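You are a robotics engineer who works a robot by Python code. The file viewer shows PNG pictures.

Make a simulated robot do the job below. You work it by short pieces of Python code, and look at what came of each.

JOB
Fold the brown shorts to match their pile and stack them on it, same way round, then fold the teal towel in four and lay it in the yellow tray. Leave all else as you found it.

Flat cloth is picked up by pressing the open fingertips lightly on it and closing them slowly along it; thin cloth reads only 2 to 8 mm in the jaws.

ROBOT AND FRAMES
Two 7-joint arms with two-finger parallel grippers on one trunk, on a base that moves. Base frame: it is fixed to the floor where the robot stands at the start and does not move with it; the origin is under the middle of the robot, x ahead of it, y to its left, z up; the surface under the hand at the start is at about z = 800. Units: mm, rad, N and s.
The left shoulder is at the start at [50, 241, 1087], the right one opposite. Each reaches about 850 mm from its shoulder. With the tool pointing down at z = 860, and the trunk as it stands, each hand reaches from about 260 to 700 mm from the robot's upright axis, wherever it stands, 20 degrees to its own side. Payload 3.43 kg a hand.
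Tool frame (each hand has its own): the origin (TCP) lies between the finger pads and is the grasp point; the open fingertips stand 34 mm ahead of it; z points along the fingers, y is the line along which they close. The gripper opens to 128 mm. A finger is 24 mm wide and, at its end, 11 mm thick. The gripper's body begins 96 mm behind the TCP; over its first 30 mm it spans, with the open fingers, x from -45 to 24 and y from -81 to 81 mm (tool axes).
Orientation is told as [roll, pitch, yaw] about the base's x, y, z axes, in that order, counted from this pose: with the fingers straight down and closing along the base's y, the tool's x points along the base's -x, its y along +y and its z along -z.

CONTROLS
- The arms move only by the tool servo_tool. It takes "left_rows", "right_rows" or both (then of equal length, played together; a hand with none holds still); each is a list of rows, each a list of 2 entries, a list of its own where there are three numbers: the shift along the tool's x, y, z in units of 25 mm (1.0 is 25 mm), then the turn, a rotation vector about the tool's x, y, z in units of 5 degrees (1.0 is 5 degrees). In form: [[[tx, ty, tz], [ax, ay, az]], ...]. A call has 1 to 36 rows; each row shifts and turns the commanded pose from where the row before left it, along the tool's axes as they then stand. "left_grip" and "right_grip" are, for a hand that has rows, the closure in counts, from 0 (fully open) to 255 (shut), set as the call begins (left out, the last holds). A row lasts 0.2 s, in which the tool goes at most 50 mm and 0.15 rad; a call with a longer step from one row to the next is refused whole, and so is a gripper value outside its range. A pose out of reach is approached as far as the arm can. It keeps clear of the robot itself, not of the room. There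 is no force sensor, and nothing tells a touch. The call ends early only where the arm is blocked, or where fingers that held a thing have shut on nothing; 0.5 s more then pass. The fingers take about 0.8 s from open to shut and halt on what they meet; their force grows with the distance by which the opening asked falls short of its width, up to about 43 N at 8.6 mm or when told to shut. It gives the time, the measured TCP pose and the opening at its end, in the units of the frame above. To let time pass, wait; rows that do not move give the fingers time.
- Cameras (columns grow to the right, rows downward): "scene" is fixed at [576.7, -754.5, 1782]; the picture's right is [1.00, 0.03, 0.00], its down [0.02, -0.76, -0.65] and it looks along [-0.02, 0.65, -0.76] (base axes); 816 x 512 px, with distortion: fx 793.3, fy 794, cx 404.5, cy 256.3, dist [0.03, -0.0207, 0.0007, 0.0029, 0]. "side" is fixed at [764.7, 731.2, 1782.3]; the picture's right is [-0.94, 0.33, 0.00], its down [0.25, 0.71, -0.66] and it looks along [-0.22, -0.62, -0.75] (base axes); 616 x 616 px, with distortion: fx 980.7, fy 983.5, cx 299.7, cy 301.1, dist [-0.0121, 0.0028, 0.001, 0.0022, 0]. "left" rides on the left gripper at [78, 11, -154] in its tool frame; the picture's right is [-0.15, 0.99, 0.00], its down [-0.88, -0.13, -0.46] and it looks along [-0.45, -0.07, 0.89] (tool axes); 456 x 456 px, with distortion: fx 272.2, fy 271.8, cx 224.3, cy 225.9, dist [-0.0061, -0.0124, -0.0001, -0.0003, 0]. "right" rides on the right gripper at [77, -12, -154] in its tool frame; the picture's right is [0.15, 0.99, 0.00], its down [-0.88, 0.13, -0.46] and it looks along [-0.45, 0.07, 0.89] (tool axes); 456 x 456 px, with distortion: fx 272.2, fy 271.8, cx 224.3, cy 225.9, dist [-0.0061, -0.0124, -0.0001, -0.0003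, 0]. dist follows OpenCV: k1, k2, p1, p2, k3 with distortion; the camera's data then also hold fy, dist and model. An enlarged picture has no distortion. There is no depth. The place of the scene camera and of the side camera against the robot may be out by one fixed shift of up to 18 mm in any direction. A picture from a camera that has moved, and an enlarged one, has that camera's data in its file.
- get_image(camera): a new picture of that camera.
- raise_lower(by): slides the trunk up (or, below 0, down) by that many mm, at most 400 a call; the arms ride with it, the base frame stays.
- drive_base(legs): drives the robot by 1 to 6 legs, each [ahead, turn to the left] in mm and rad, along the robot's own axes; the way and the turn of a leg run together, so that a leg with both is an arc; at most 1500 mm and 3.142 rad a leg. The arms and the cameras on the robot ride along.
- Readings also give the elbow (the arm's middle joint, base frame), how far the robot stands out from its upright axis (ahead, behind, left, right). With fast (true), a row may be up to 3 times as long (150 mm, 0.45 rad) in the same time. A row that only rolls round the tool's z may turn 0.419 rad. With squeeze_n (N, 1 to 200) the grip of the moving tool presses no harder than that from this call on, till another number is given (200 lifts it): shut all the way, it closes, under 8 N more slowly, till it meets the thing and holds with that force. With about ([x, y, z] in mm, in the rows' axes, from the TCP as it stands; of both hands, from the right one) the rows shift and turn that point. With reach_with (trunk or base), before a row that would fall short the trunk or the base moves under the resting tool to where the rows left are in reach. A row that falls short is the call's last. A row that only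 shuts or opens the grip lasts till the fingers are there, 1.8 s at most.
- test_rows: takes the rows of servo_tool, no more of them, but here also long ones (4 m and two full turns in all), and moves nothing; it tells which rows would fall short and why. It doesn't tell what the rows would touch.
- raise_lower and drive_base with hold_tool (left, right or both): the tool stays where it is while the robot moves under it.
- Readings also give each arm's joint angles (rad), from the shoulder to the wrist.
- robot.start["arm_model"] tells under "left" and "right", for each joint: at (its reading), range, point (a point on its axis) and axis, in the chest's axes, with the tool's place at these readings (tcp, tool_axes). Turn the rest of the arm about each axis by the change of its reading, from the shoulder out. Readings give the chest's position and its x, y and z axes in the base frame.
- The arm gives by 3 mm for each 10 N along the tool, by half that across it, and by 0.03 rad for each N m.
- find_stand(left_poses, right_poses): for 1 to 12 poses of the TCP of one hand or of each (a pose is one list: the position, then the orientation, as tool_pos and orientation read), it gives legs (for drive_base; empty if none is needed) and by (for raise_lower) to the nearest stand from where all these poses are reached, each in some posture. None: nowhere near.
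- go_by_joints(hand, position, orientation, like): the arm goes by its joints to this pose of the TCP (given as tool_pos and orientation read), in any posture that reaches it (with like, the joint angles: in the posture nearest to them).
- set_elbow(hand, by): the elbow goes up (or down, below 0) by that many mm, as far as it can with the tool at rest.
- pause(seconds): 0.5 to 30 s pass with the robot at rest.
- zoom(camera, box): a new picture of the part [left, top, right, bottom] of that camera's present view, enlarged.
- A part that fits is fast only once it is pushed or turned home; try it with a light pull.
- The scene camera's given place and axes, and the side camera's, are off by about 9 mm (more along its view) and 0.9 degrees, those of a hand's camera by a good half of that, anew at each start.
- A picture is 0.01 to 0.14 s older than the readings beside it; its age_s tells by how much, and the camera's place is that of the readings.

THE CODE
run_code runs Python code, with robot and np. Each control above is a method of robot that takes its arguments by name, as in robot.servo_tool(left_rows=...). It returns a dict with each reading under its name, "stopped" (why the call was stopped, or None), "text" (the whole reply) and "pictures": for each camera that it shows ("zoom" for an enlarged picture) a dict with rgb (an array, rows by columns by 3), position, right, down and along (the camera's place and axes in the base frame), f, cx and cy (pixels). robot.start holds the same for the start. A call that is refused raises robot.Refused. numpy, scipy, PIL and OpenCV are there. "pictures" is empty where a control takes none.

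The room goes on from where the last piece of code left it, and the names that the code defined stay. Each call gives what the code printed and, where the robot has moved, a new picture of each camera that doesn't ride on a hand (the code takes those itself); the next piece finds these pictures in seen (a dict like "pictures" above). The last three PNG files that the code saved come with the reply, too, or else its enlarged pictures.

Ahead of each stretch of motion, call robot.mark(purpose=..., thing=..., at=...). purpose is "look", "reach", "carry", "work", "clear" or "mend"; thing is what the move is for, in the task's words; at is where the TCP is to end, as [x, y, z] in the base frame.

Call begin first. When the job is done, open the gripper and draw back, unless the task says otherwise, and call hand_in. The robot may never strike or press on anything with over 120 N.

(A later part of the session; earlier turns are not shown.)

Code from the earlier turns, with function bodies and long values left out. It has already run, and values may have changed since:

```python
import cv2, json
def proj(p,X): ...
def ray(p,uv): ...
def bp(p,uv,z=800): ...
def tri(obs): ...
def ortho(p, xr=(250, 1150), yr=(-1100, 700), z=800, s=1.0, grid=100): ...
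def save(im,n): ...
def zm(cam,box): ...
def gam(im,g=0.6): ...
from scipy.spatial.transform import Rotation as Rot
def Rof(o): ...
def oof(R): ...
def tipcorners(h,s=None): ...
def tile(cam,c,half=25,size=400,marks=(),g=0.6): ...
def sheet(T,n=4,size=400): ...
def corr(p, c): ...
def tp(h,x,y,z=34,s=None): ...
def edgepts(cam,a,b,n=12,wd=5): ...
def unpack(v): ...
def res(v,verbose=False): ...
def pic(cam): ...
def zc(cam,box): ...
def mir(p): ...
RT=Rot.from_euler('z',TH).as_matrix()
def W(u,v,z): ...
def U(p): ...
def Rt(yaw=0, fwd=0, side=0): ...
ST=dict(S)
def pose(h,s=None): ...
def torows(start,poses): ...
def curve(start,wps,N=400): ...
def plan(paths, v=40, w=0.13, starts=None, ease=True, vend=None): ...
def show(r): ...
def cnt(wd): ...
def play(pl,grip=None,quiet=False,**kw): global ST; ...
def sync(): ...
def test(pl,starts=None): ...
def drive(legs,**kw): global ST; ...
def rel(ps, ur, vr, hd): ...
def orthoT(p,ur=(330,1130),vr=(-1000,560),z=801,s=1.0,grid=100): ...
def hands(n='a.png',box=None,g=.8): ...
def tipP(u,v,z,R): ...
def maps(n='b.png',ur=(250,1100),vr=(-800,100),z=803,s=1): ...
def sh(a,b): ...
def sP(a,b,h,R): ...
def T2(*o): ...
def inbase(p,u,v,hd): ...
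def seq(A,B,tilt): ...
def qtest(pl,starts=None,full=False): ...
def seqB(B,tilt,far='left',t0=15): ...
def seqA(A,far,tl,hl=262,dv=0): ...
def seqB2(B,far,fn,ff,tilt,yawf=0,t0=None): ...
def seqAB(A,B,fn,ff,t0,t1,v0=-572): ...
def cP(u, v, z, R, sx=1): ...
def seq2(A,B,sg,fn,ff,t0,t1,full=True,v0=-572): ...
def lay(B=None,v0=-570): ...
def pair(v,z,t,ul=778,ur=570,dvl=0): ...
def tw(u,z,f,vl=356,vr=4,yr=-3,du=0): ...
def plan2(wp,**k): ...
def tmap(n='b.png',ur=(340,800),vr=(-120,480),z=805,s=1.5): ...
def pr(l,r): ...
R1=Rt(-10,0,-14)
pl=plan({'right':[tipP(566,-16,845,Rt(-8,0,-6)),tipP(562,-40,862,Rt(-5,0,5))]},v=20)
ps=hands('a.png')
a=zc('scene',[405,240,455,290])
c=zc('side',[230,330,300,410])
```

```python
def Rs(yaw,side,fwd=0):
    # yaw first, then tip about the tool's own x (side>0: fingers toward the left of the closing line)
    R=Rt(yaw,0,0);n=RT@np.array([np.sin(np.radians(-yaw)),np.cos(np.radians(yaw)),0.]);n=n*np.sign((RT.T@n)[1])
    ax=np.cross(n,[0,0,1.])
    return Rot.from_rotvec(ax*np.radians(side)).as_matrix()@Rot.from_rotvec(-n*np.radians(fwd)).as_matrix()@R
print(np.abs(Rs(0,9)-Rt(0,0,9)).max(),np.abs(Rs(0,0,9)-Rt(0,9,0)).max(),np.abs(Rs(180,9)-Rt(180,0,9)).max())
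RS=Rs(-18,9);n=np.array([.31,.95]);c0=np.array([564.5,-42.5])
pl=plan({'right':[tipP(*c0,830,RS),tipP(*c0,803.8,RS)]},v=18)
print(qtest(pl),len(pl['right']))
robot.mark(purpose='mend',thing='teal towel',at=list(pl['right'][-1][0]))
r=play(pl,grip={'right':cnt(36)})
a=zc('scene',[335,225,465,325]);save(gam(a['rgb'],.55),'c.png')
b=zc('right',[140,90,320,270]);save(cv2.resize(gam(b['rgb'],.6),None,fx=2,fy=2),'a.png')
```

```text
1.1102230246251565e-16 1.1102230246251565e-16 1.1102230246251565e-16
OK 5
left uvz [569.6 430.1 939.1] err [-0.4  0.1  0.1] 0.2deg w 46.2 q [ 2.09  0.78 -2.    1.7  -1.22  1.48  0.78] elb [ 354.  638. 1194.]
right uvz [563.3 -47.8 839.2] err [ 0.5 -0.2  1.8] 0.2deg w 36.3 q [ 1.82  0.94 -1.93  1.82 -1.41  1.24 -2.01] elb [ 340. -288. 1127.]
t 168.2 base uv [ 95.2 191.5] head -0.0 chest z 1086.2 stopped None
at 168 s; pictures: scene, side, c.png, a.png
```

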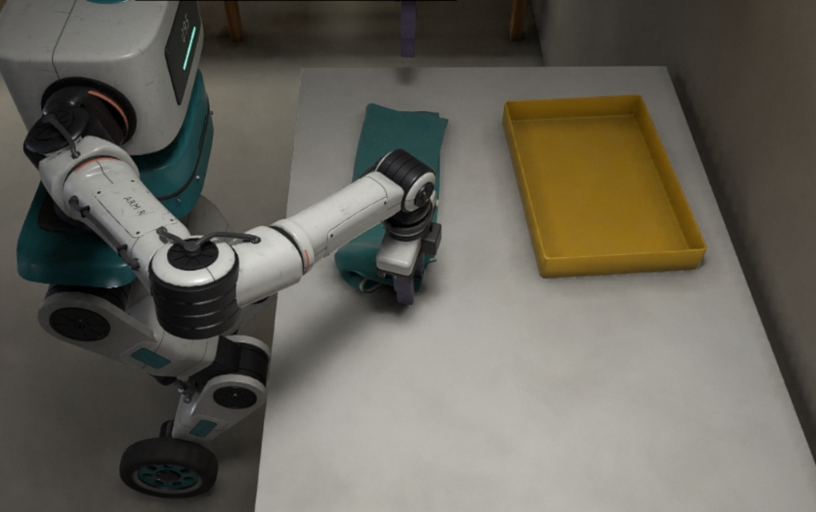

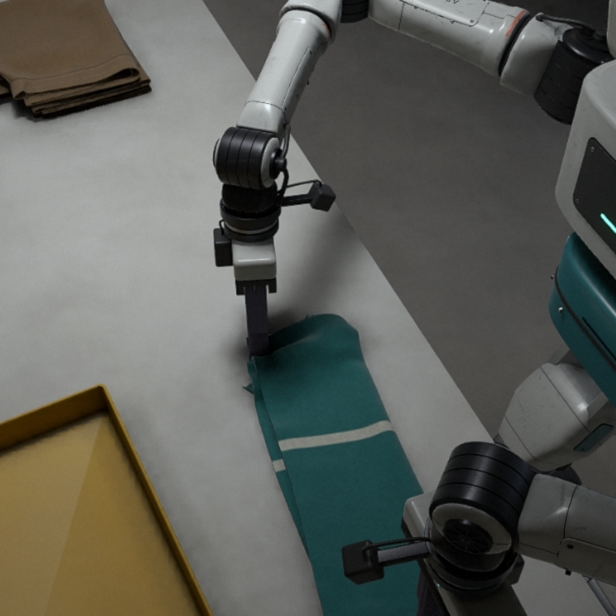

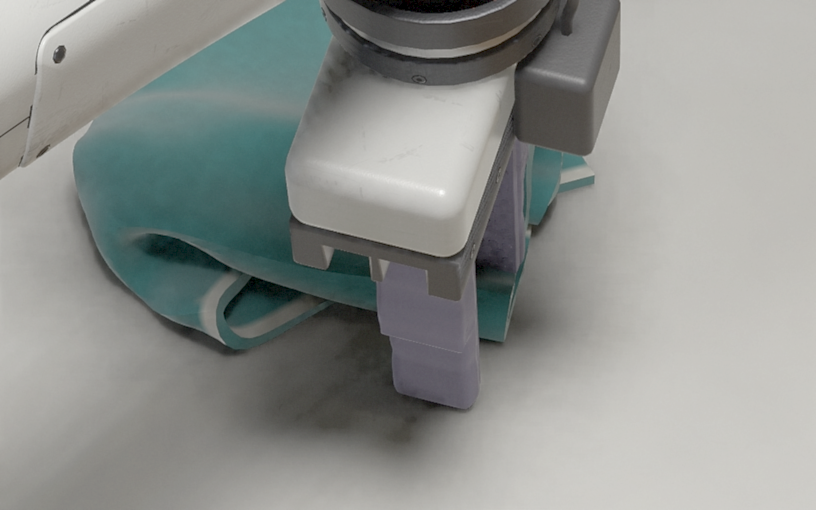

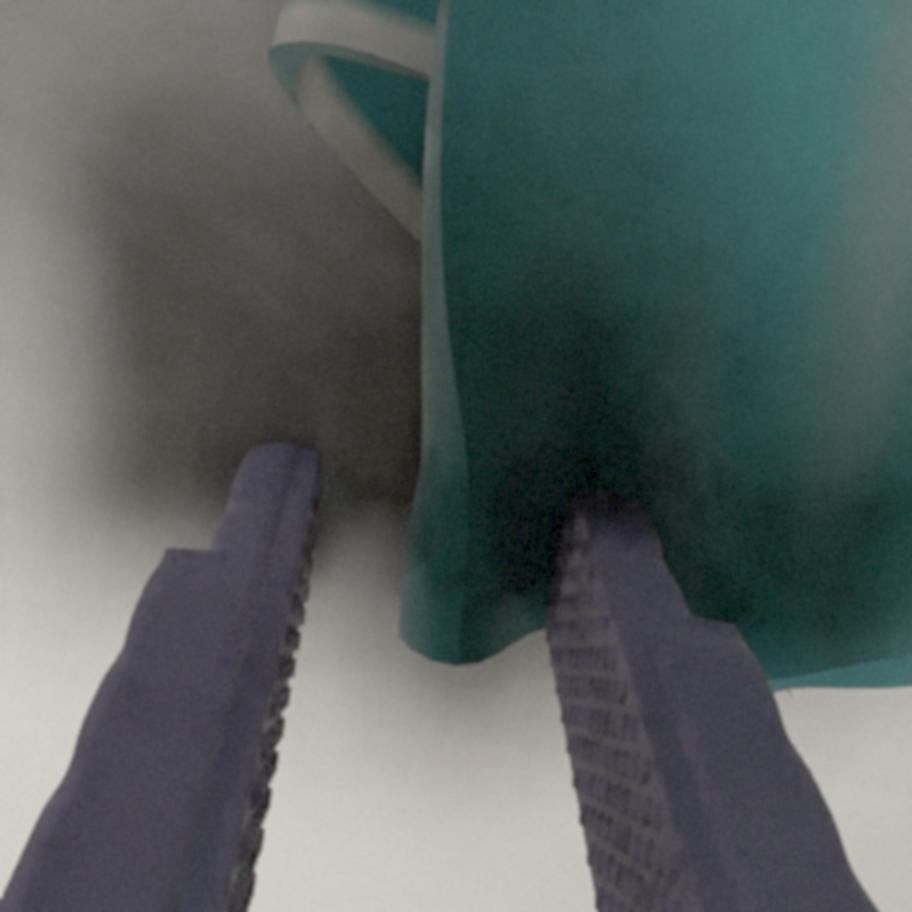

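```python
robot.mark(purpose='mend',thing='teal towel',at=list(tipP(567,-36,842,Rs(-18,-25))[0]))
for g,d,z in zip((cnt(24),cnt(14),255),(6,11,14),(804.3,805,805.5)):
    play({'right':[tipP(*(c0+n*d),z,RS)]*(1 if g!=255 else 2)},grip={'right':g},quiet=True)
print(ST['right_gripper_width'])
pl=plan({'right':[tipP(568,-31,826,Rs(-18,0)),tipP(567,-36,842,Rs(-18,-25))]},v=15,w=.12)
r=play(pl)
a=zc('scene',[335,225,465,325]);save(gam(a['rgb'],.55),'c.png')
b=zc('right',[140,90,320,270]);save(cv2.resize(gam(b['rgb'],.6),None,fx=2,fy=2),'a.png')
```

```text
5.9
left uvz [569.8 429.9 939. ] err [-0.2 -0.1  0. ] 0.2deg w 46.2 q [ 2.09  0.78 -2.    1.7  -1.22  1.49  0.78] elb [ 354.  638. 1194.]
right uvz [572.1 -22.4 873.2] err [ 0.7 -0.   0.4] 0.3deg w 4.0 q [ 1.89  0.41 -2.03  1.51 -1.36  1.69 -1.83] elb [ 426. -157. 1169.]
t 172.1 base uv [ 95.2 191.5] head -0.0 chest z 1086.2 stopped None
at 172 s; pictures: scene, side, c.png, a.png
```

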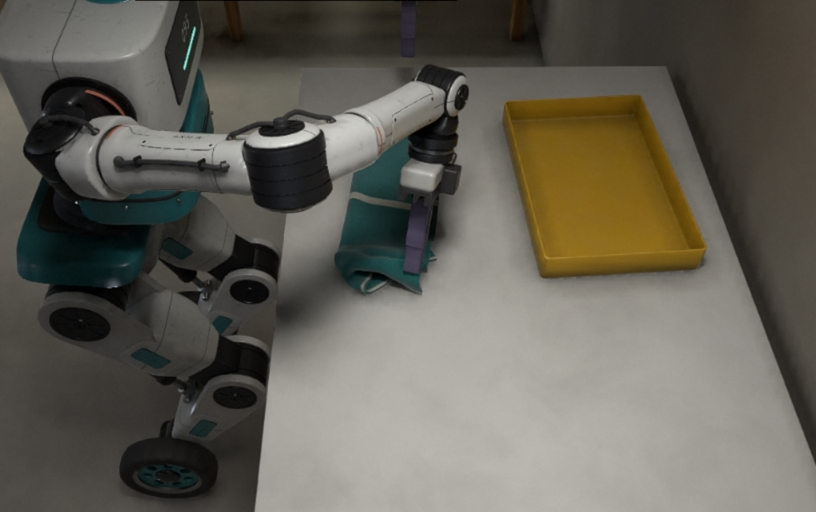

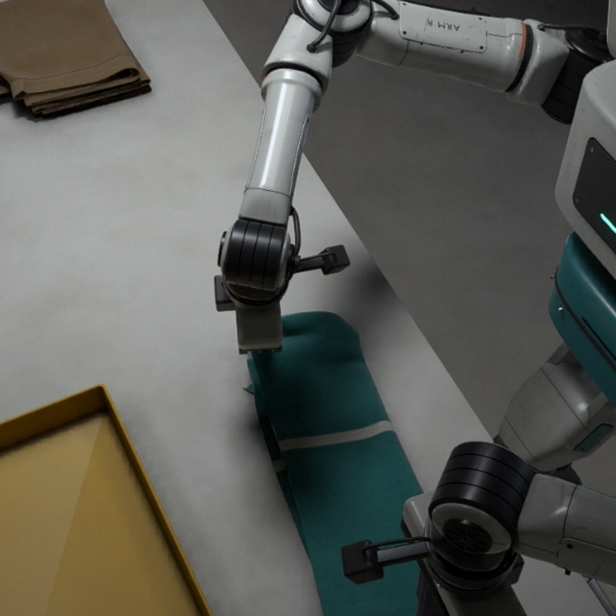

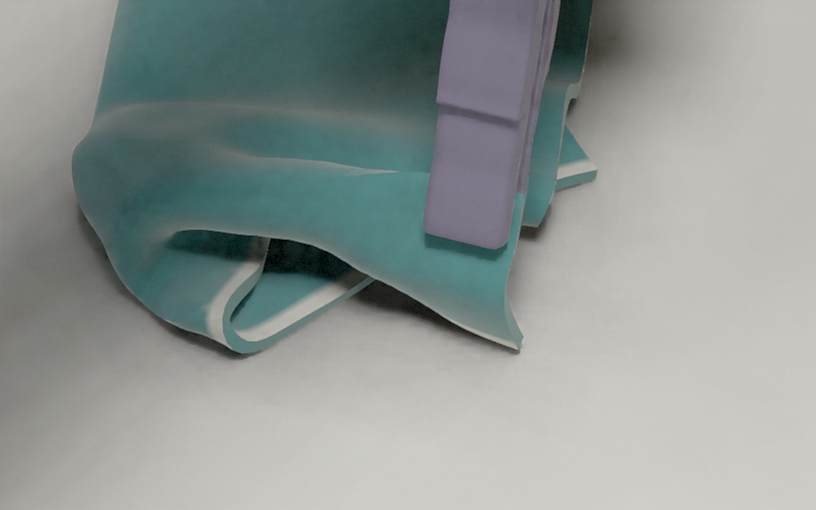

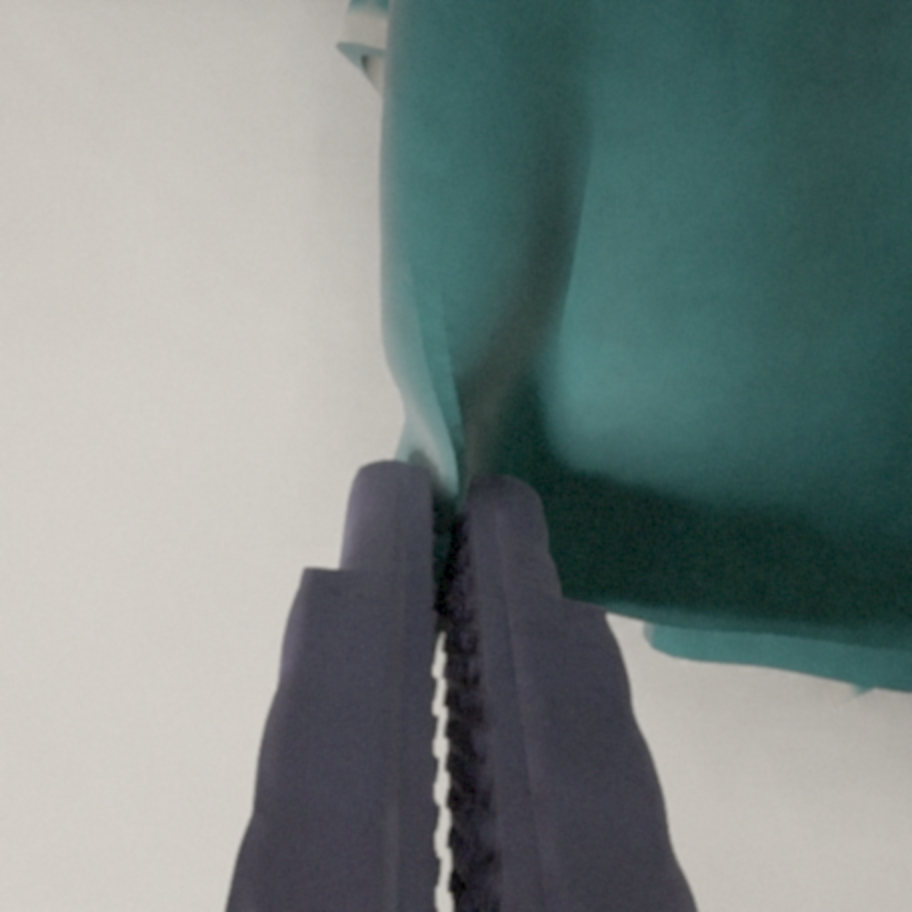

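```python
pl=plan({'right':[tipP(573,-58,847,Rs(-10,-47)),tipP(575,-58,830,Rs(-6,-50)),tipP(575,-50,814,Rs(-6,-40))]},v=14,w=.12)
print(qtest(pl),len(pl['right']))
robot.mark(purpose='mend',thing='teal towel',at=list(pl['right'][-1][0]))
r=play(pl)
a=zc('scene',[335,235,465,335]);save(gam(a['rgb'],.55),'c.png')
tmap('b.png',(380,780),(-180,480),806,1.5)
```

```text
OK 8
left uvz [569.8 430.1 938.9] err [-0.2  0.1 -0.1] 0.3deg w 46.2 q [ 2.09  0.78 -2.    1.7  -1.22  1.48  0.78] elb [ 354.  638. 1194.]
right uvz [577.5 -28.2 841.1] err [0.3 0.  1.1] 0.2deg w 4.0 q [ 1.82  0.23 -2.16  1.45 -1.49  1.75 -1.93] elb [ 446. -103. 1152.]
t 174.1 base uv [ 95.2 191.5] head -0.0 chest z 1086.4 stopped None
at 174 s; pictures: scene, side, c.png, b.png
```

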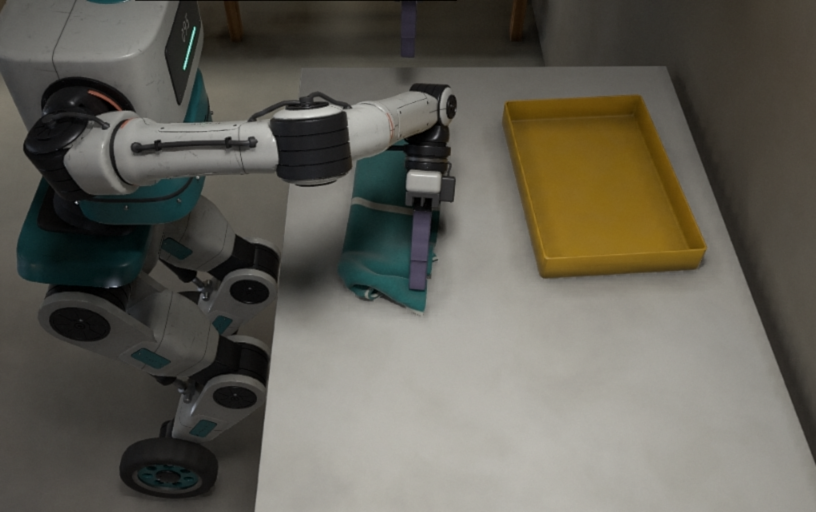

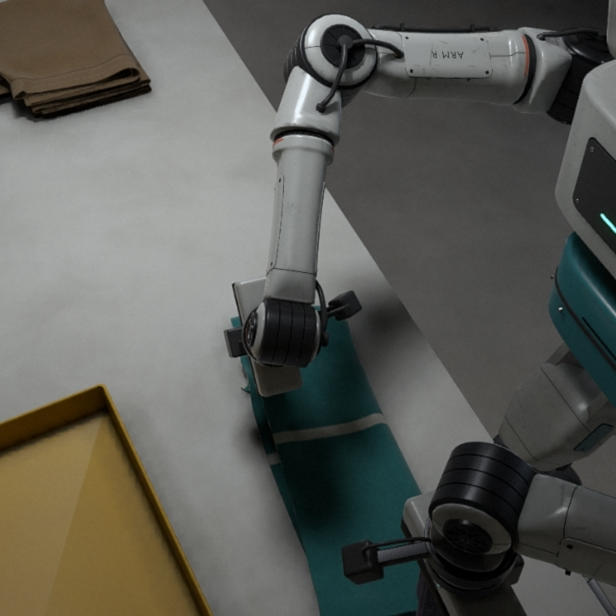

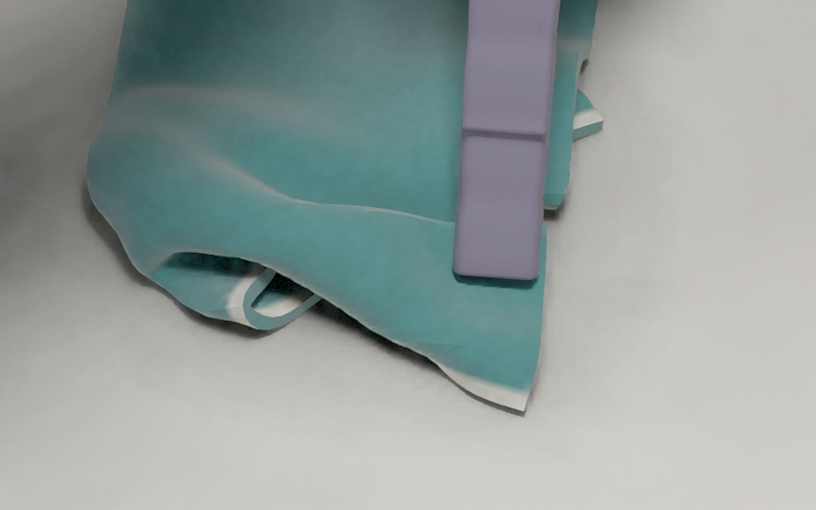

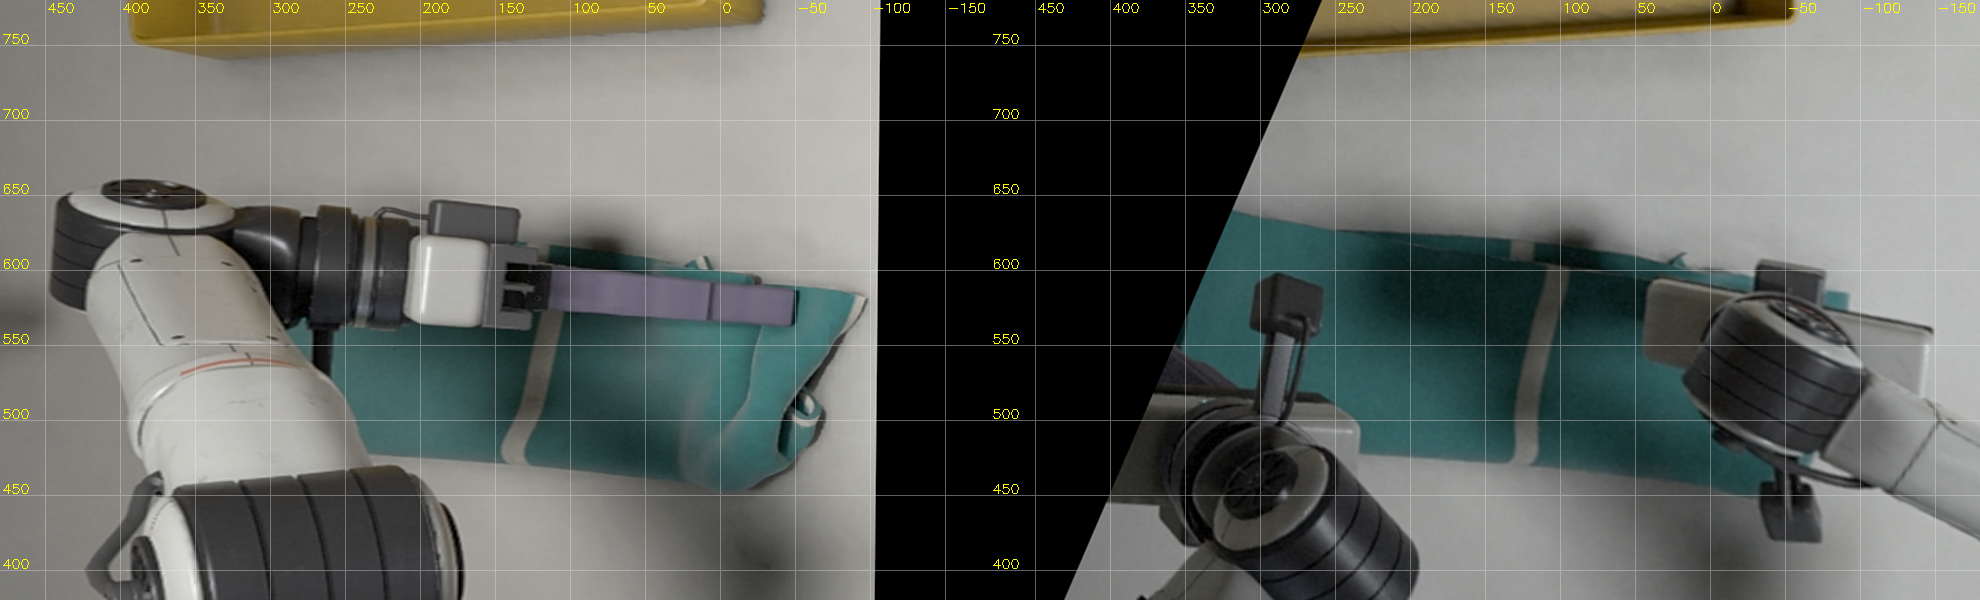

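```python
R1=Rs(-6,-40);RD=Rs(0,-3)
robot.mark(purpose='mend',thing='teal towel',at=list(tipP(612,-8,845,RD)[0]))
play({'right':[tipP(574,-60,823,R1),tipP(574,-60,823,R1)]},grip={'right':cnt(30)},quiet=True)
pl=plan({'right':[tipP(580,-50,848,Rs(-4,-28)),tipP(612,-8,845,RD)]},v=22,w=.14)
r=play(pl)
a=zc('scene',[335,235,465,335]);save(gam(a['rgb'],.55),'c.png')
b=zc('right',[110,60,340,290]);save(cv2.resize(gam(b['rgb'],.6),None,fx=2,fy=2),'a.png')
c=zc('side',[200,260,380,440])
save(gam(np.hstack([orthoT(p,(420,660),(-150,100),804.5,2.6,20) for p in(a,c,b)]),.55),'b.png')
```

```text
left uvz [569.8 429.9 939. ] err [-0.2 -0.1  0. ] 0.2deg w 46.2 q [ 2.09  0.78 -2.    1.7  -1.22  1.48  0.78] elb [ 354.  638. 1194.]
right uvz [612.3  -6.8 879.7] err [ 0.3 -0.6  0.7] 0.1deg w 29.8 q [ 1.86  0.6  -1.9   1.52 -1.36  1.46 -2.27] elb [ 405. -208. 1156.]
t 176.7 base uv [ 95.2 191.5] head -0.0 chest z 1086.4 stopped None
at 177 s; pictures: scene, side, c.png, a.png, b.png
```

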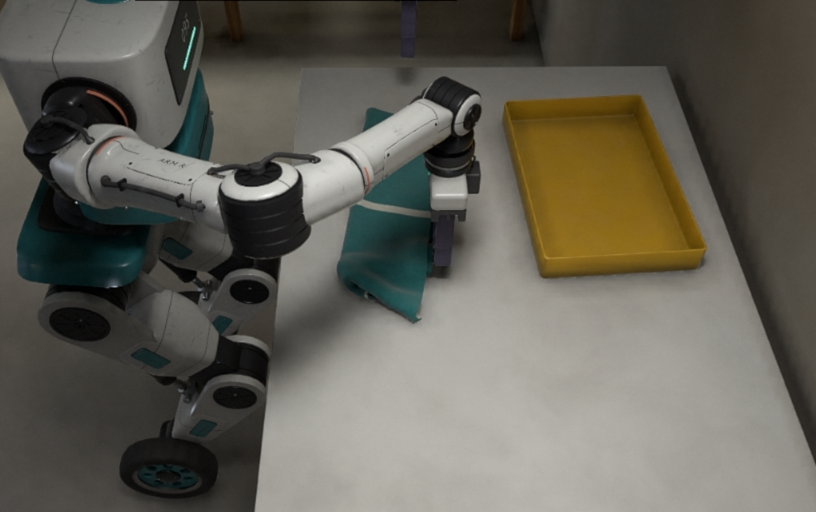

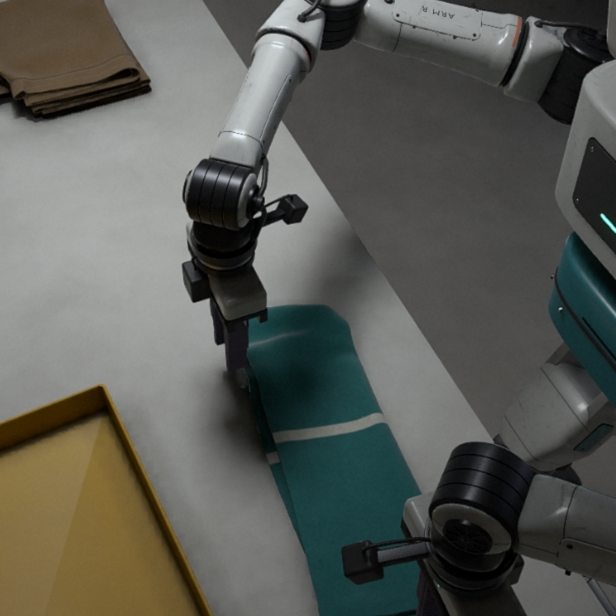

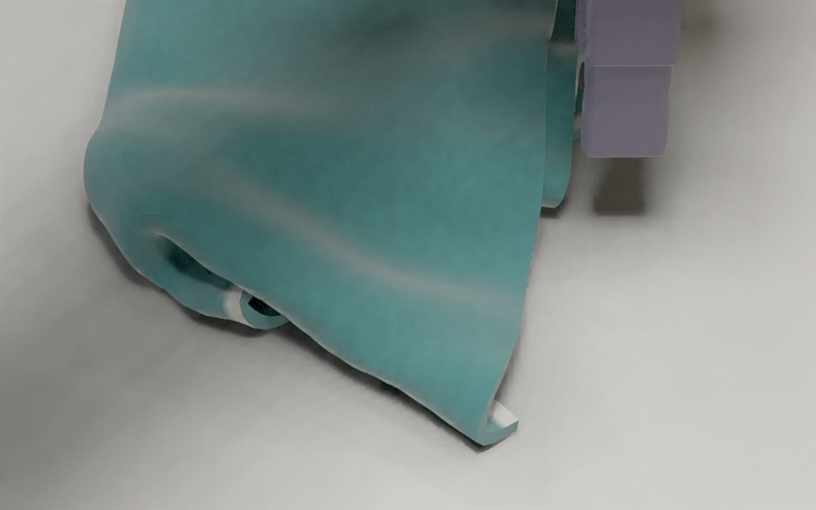

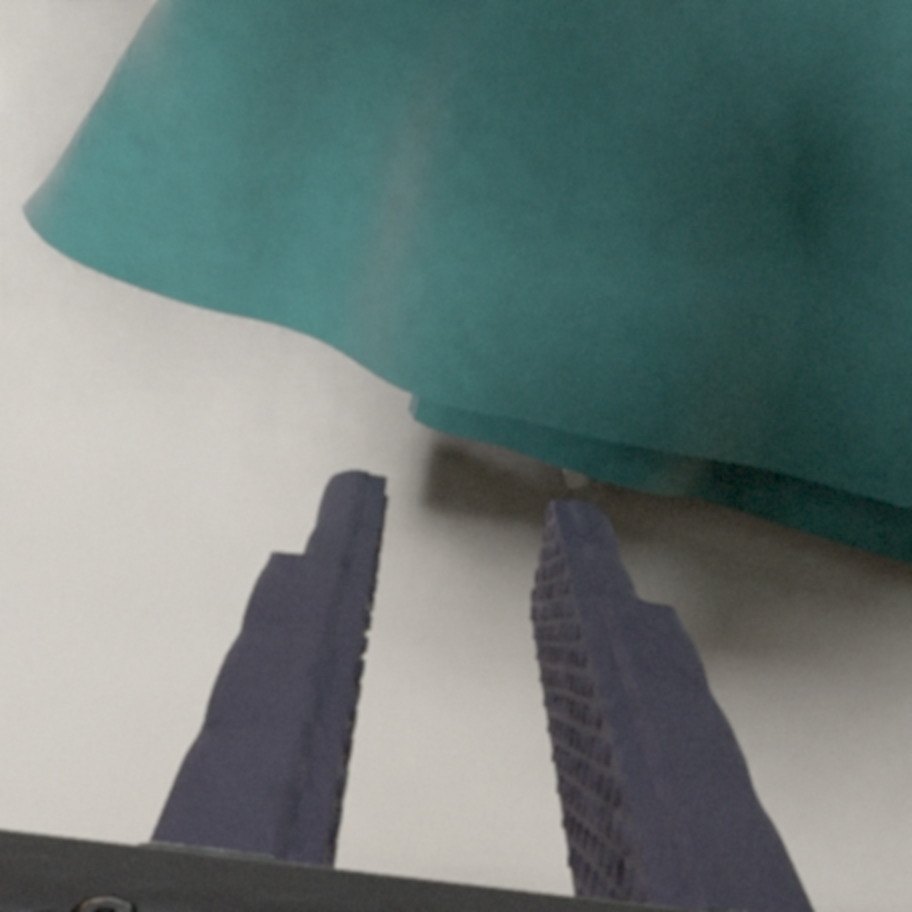

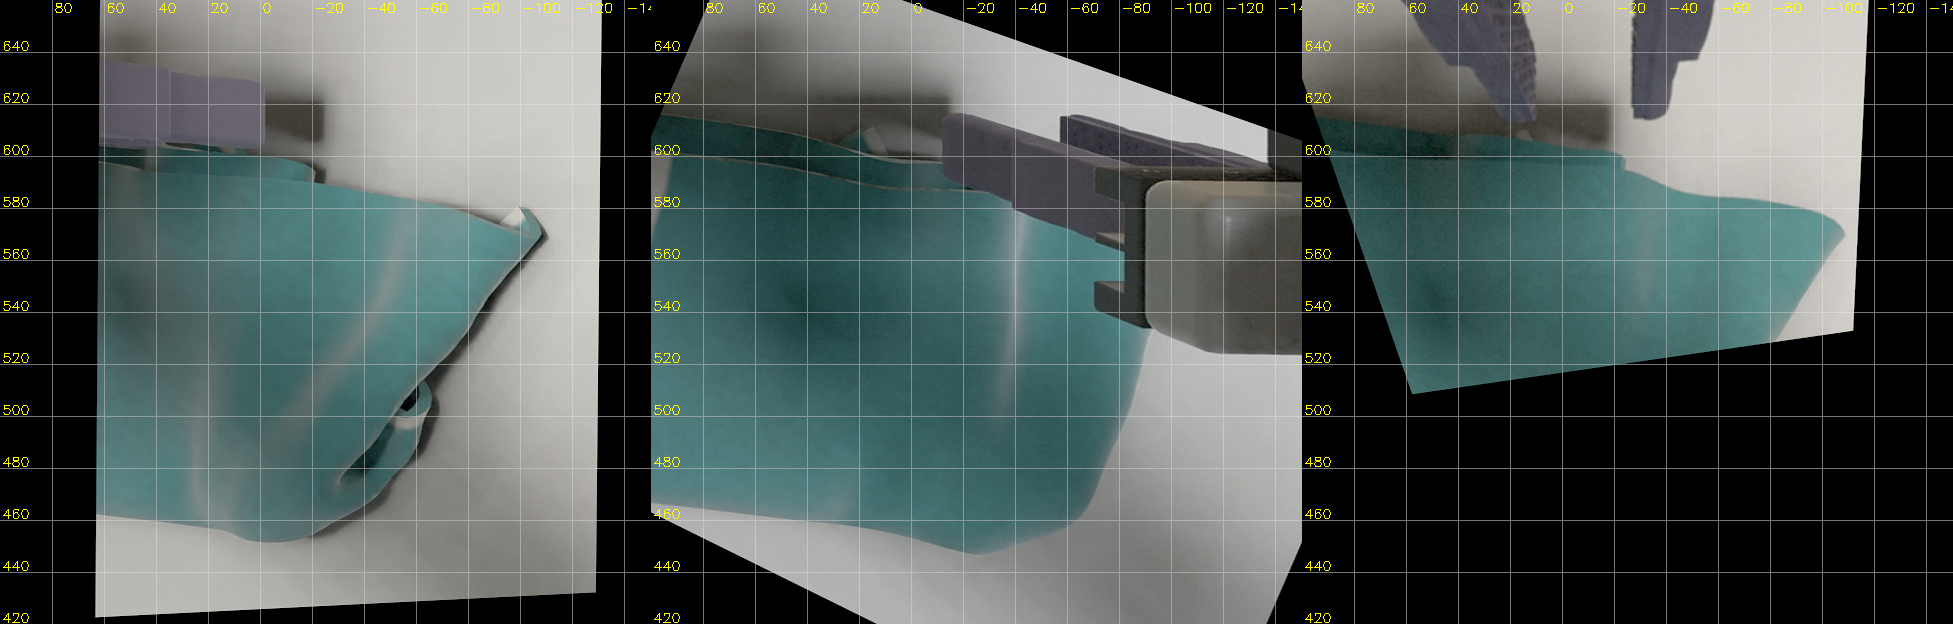

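```python
RD=Rs(-4,0,4)
pl=plan({'right':[tipP(617,15,822,RD),tipP(616,15,808,RD)]},v=18)
robot.mark(purpose='mend',thing='teal towel',at=list(tipP(609,-45,802,RD)[0]))
play(pl,grip={'right':cnt(2)},quiet=True)
r=play({'right':[tipP(608,15,807,RD),tipP(608,15,802,RD)]})
a0=zc('side',[200,320,300,420])
pl=plan({'right':[tipP(611,-15,802,RD),tipP(609,-45,802,RD)]},v=12)
r=play(pl)
a=zc('scene',[335,235,465,335]);save(gam(a['rgb'],.55),'c.png')
c=zc('side',[200,260,380,440]);b=zc('right',[110,60,340,290])
save(gam(np.hstack([a0['rgb'],c['rgb']]),.5),'a.png')
save(gam(np.hstack([orthoT(p,(420,660),(-150,100),804.5,2.6,20) for p in(a,c,b)]),.55),'b.png')
```

```text
left uvz [569.6 430.1 939.1] err [-0.4  0.1  0.1] 0.2deg w 46.2 q [ 2.09  0.78 -2.    1.7  -1.22  1.48  0.78] elb [ 354.  638. 1195.]
right uvz [606.3  15.2 838.3] err [ 0.7 -0.   2.4] 0.2deg w 0.0 q [ 1.81  0.61 -1.94  1.63 -1.45  1.29 -2.09] elb [ 405. -212. 1142.]
t 178.7 base uv [ 95.2 191.5] head -0.0 chest z 1086.9 stopped None
left uvz [569.6 430.2 939. ] err [-0.4  0.2  0. ] 0.2deg w 46.2 q [ 2.09  0.78 -2.    1.7  -1.22  1.48  0.78] elb [ 354.  638. 1195.]
right uvz [607.2 -44.  838.1] err [0.6 0.8 2.2] 0.2deg w 0.0 q [ 1.81  0.76 -1.95  1.65 -1.47  1.3  -2.22] elb [ 380. -249. 1136.]
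t 180.6 base uv [ 95.2 191.5] head -0.0 chest z 1086.8 stopped None
at 181 s; pictures: scene, side, c.png, a.png, b.png
```

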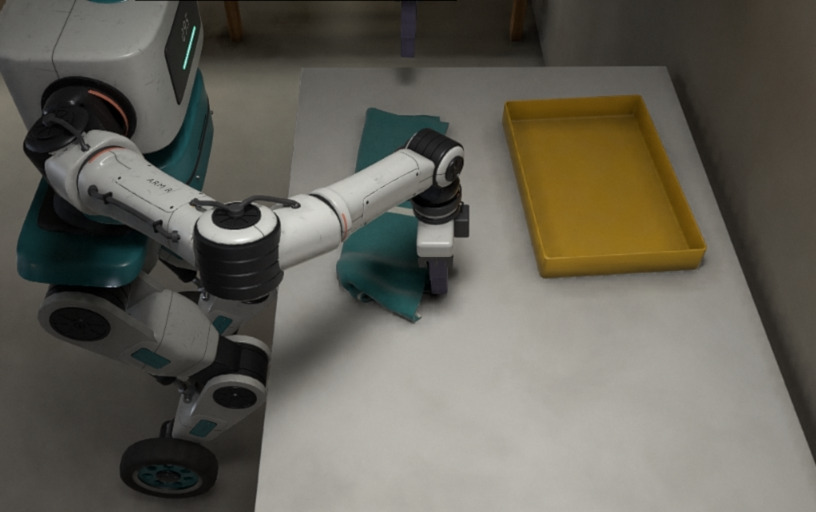

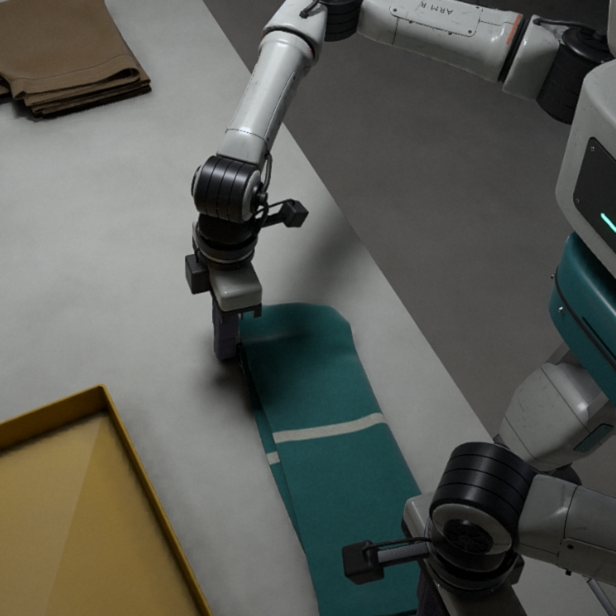

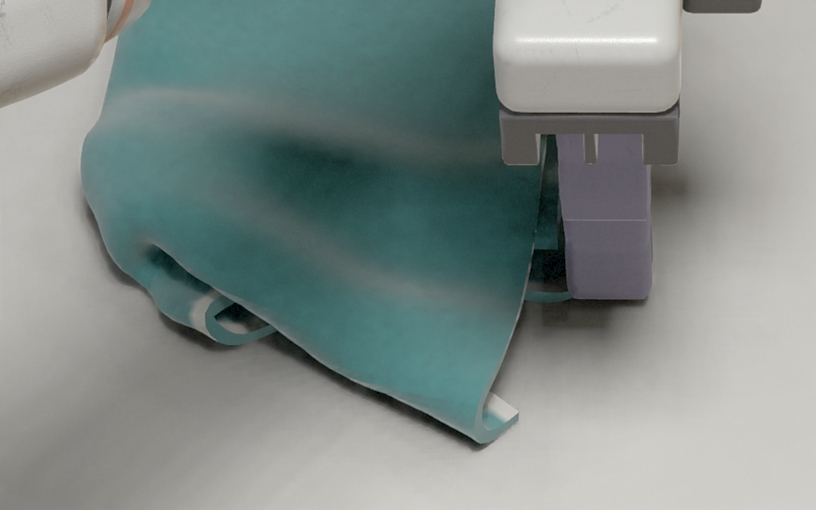

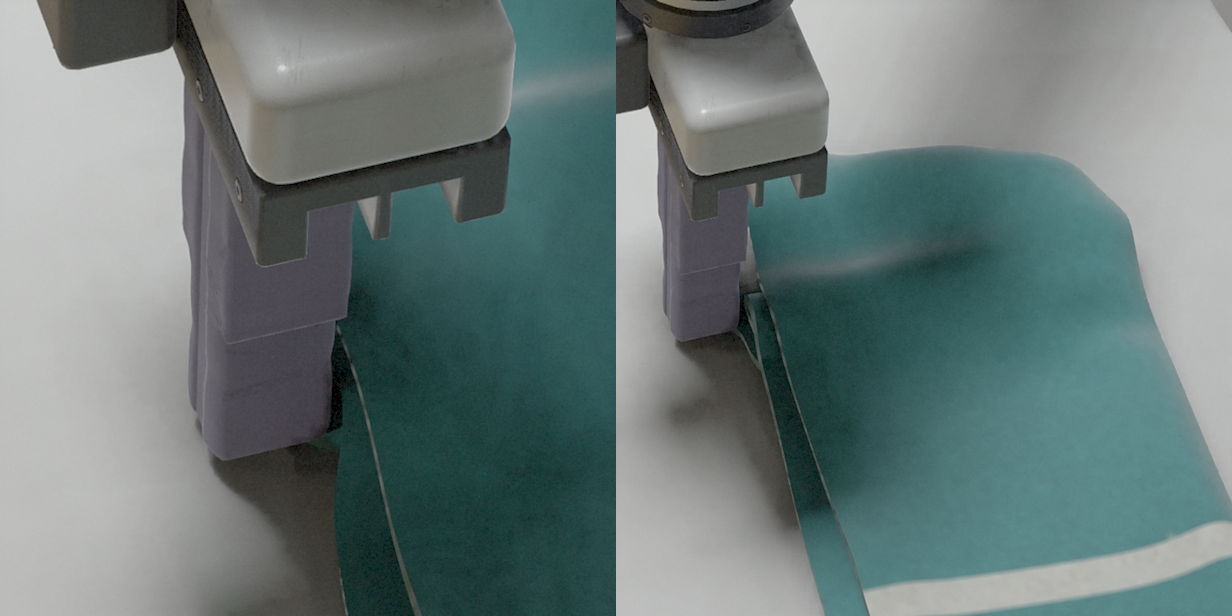

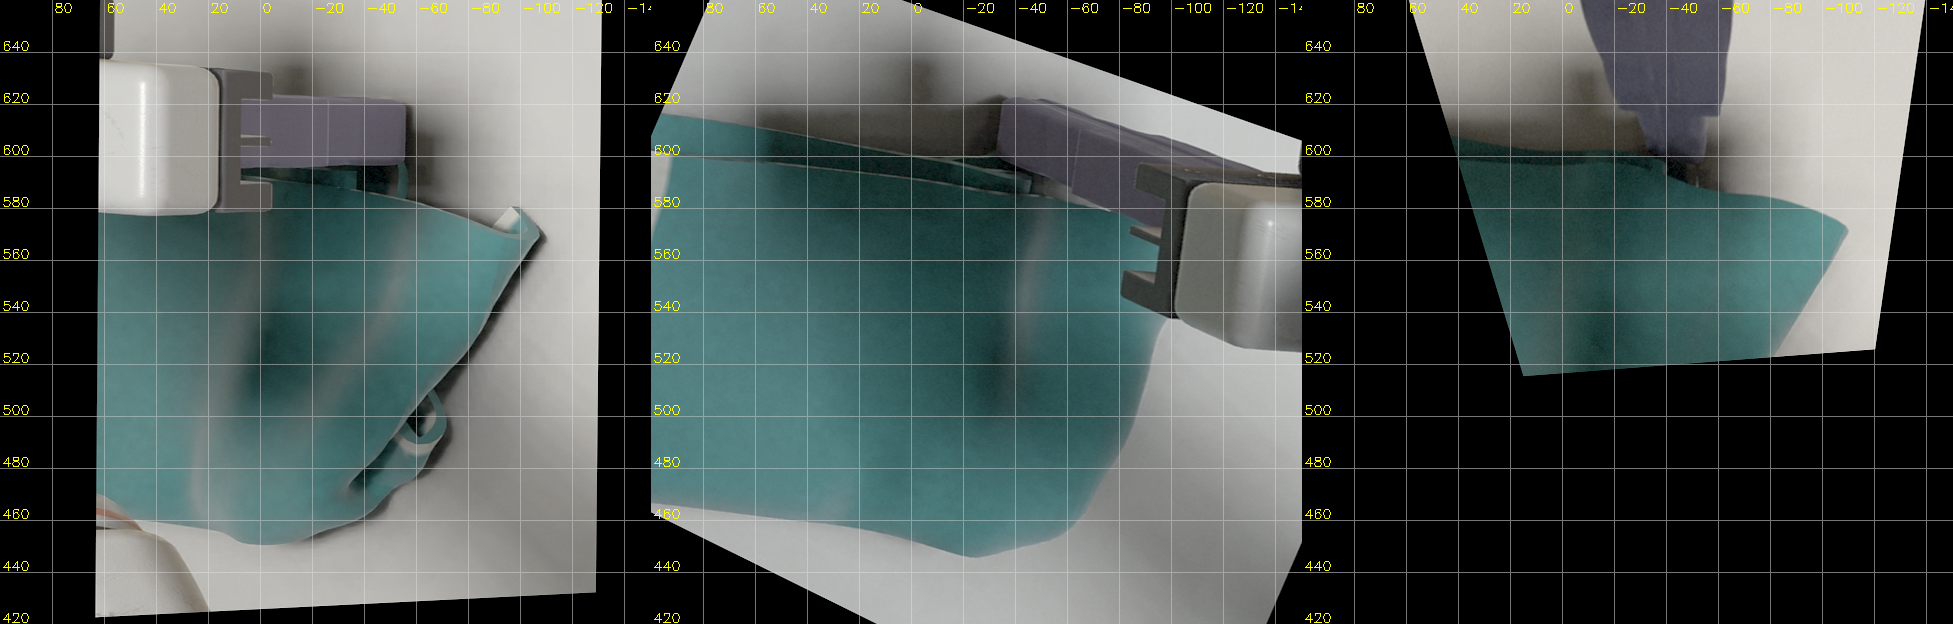

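```python
pl=plan({'right':[tipP(607,-80,802,RD),tipP(602,-114,802,RD)]},v=12)
robot.mark(purpose='mend',thing='teal towel',at=list(pl['right'][-1][0]))
r=play(pl)
def rview(ur=(420,660),vr=(-170,80)):
    a=zc('scene',[325,240,465,345]);save(gam(a['rgb'],.55),'c.png')
    c=zc('side',[190,240,390,440]);b=pic('right')
    save(gam(np.hstack([c['rgb'],cv2.resize(b['rgb'],(616,616),interpolation=cv2.INTER_CUBIC)]),.55),'a.png')
    save(gam(np.hstack([orthoT(p,ur,vr,804.5,2.6,20) for p in(a,c,b)]),.55),'b.png');return a,c,b
pp=rview()
```

```text
left uvz [569.6 430.2 939. ] err [-0.4  0.2  0. ] 0.2deg w 46.2 q [ 2.09  0.78 -2.    1.7  -1.22  1.49  0.78] elb [ 354.  638. 1194.]
right uvz [ 600.5 -112.5  838.1] err [0.9 1.3 2.2] 0.2deg w 0.0 q [ 1.84  0.92 -1.99  1.66 -1.47  1.31 -2.37] elb [ 344. -284. 1133.]
t 182.5 base uv [ 95.2 191.5] head -0.0 chest z 1085.8 stopped None
at 183 s; pictures: scene, side, c.png, a.png, b.png
```

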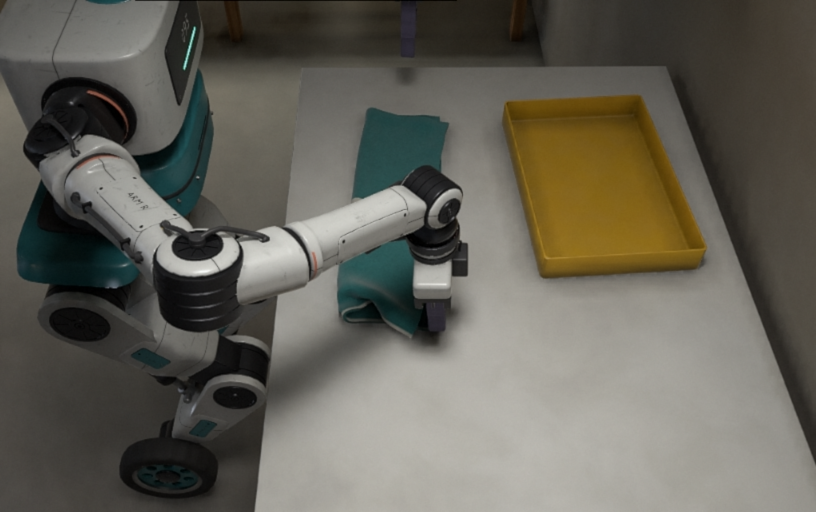

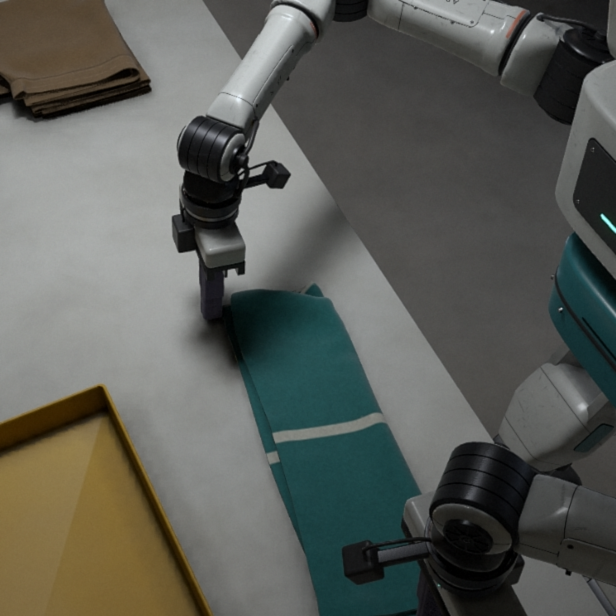

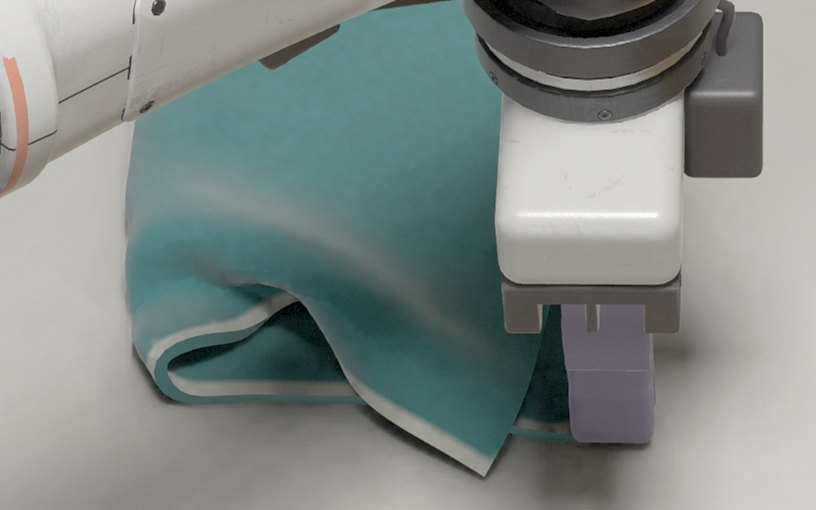

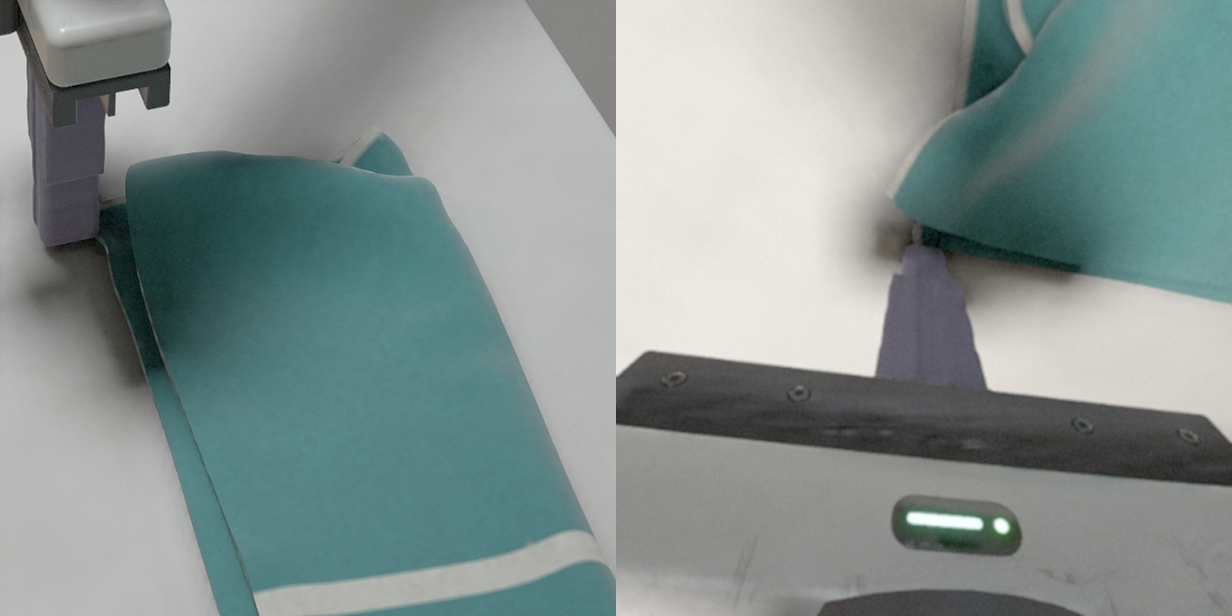

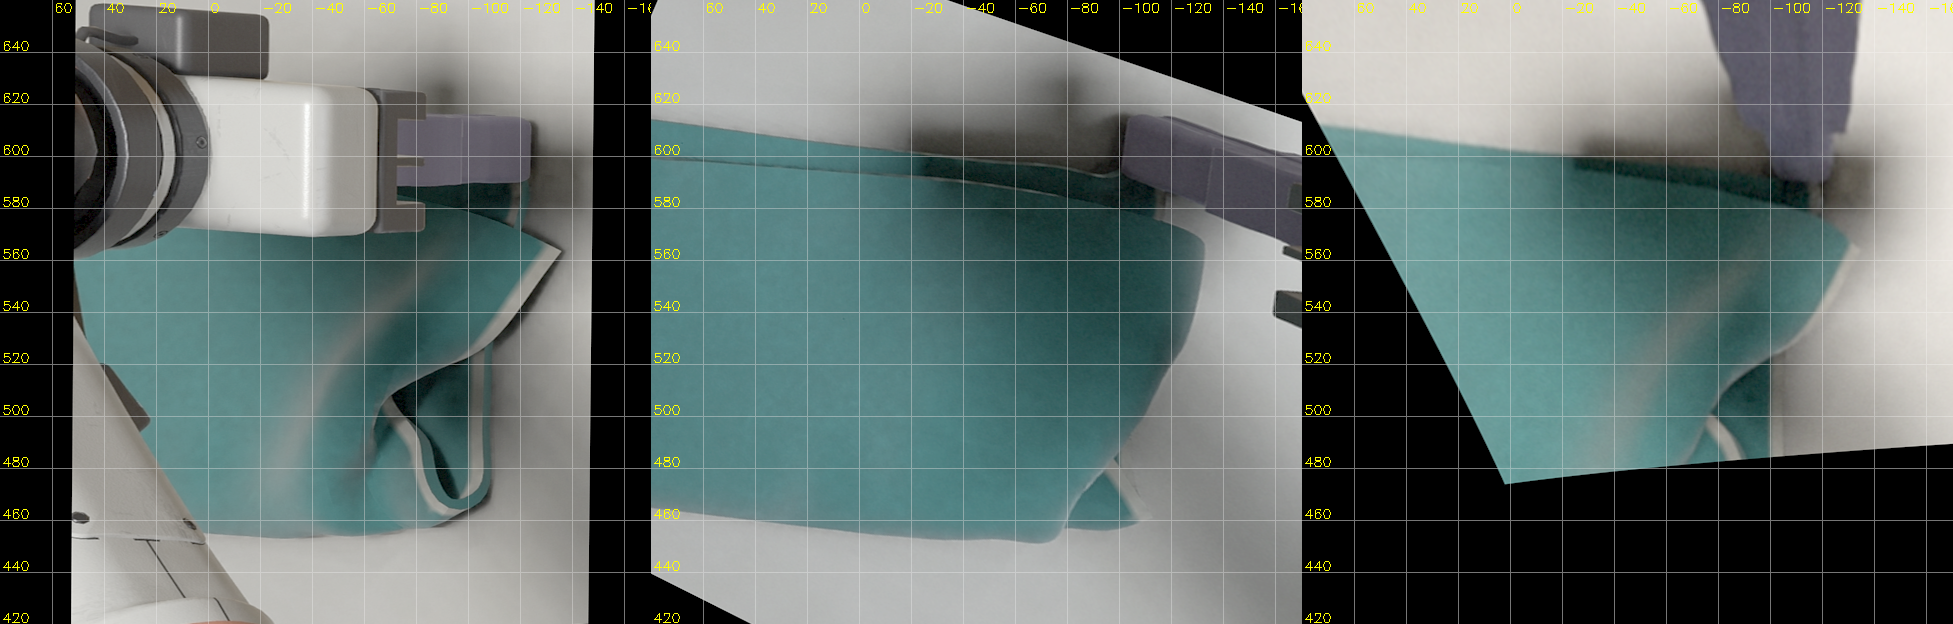

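```python
def lview(ur=(440,680),vr=(200,420)):
    a=zc('scene',[340,85,470,175]);b=zc('left',[200,20,456,276])
    save(gam(np.hstack([orthoT(p,ur,vr,807,3,20) for p in(a,b)]),.55),'b.png');return a,b
pp=lview()
```

```text
at 183 s; pictures: b.png
```

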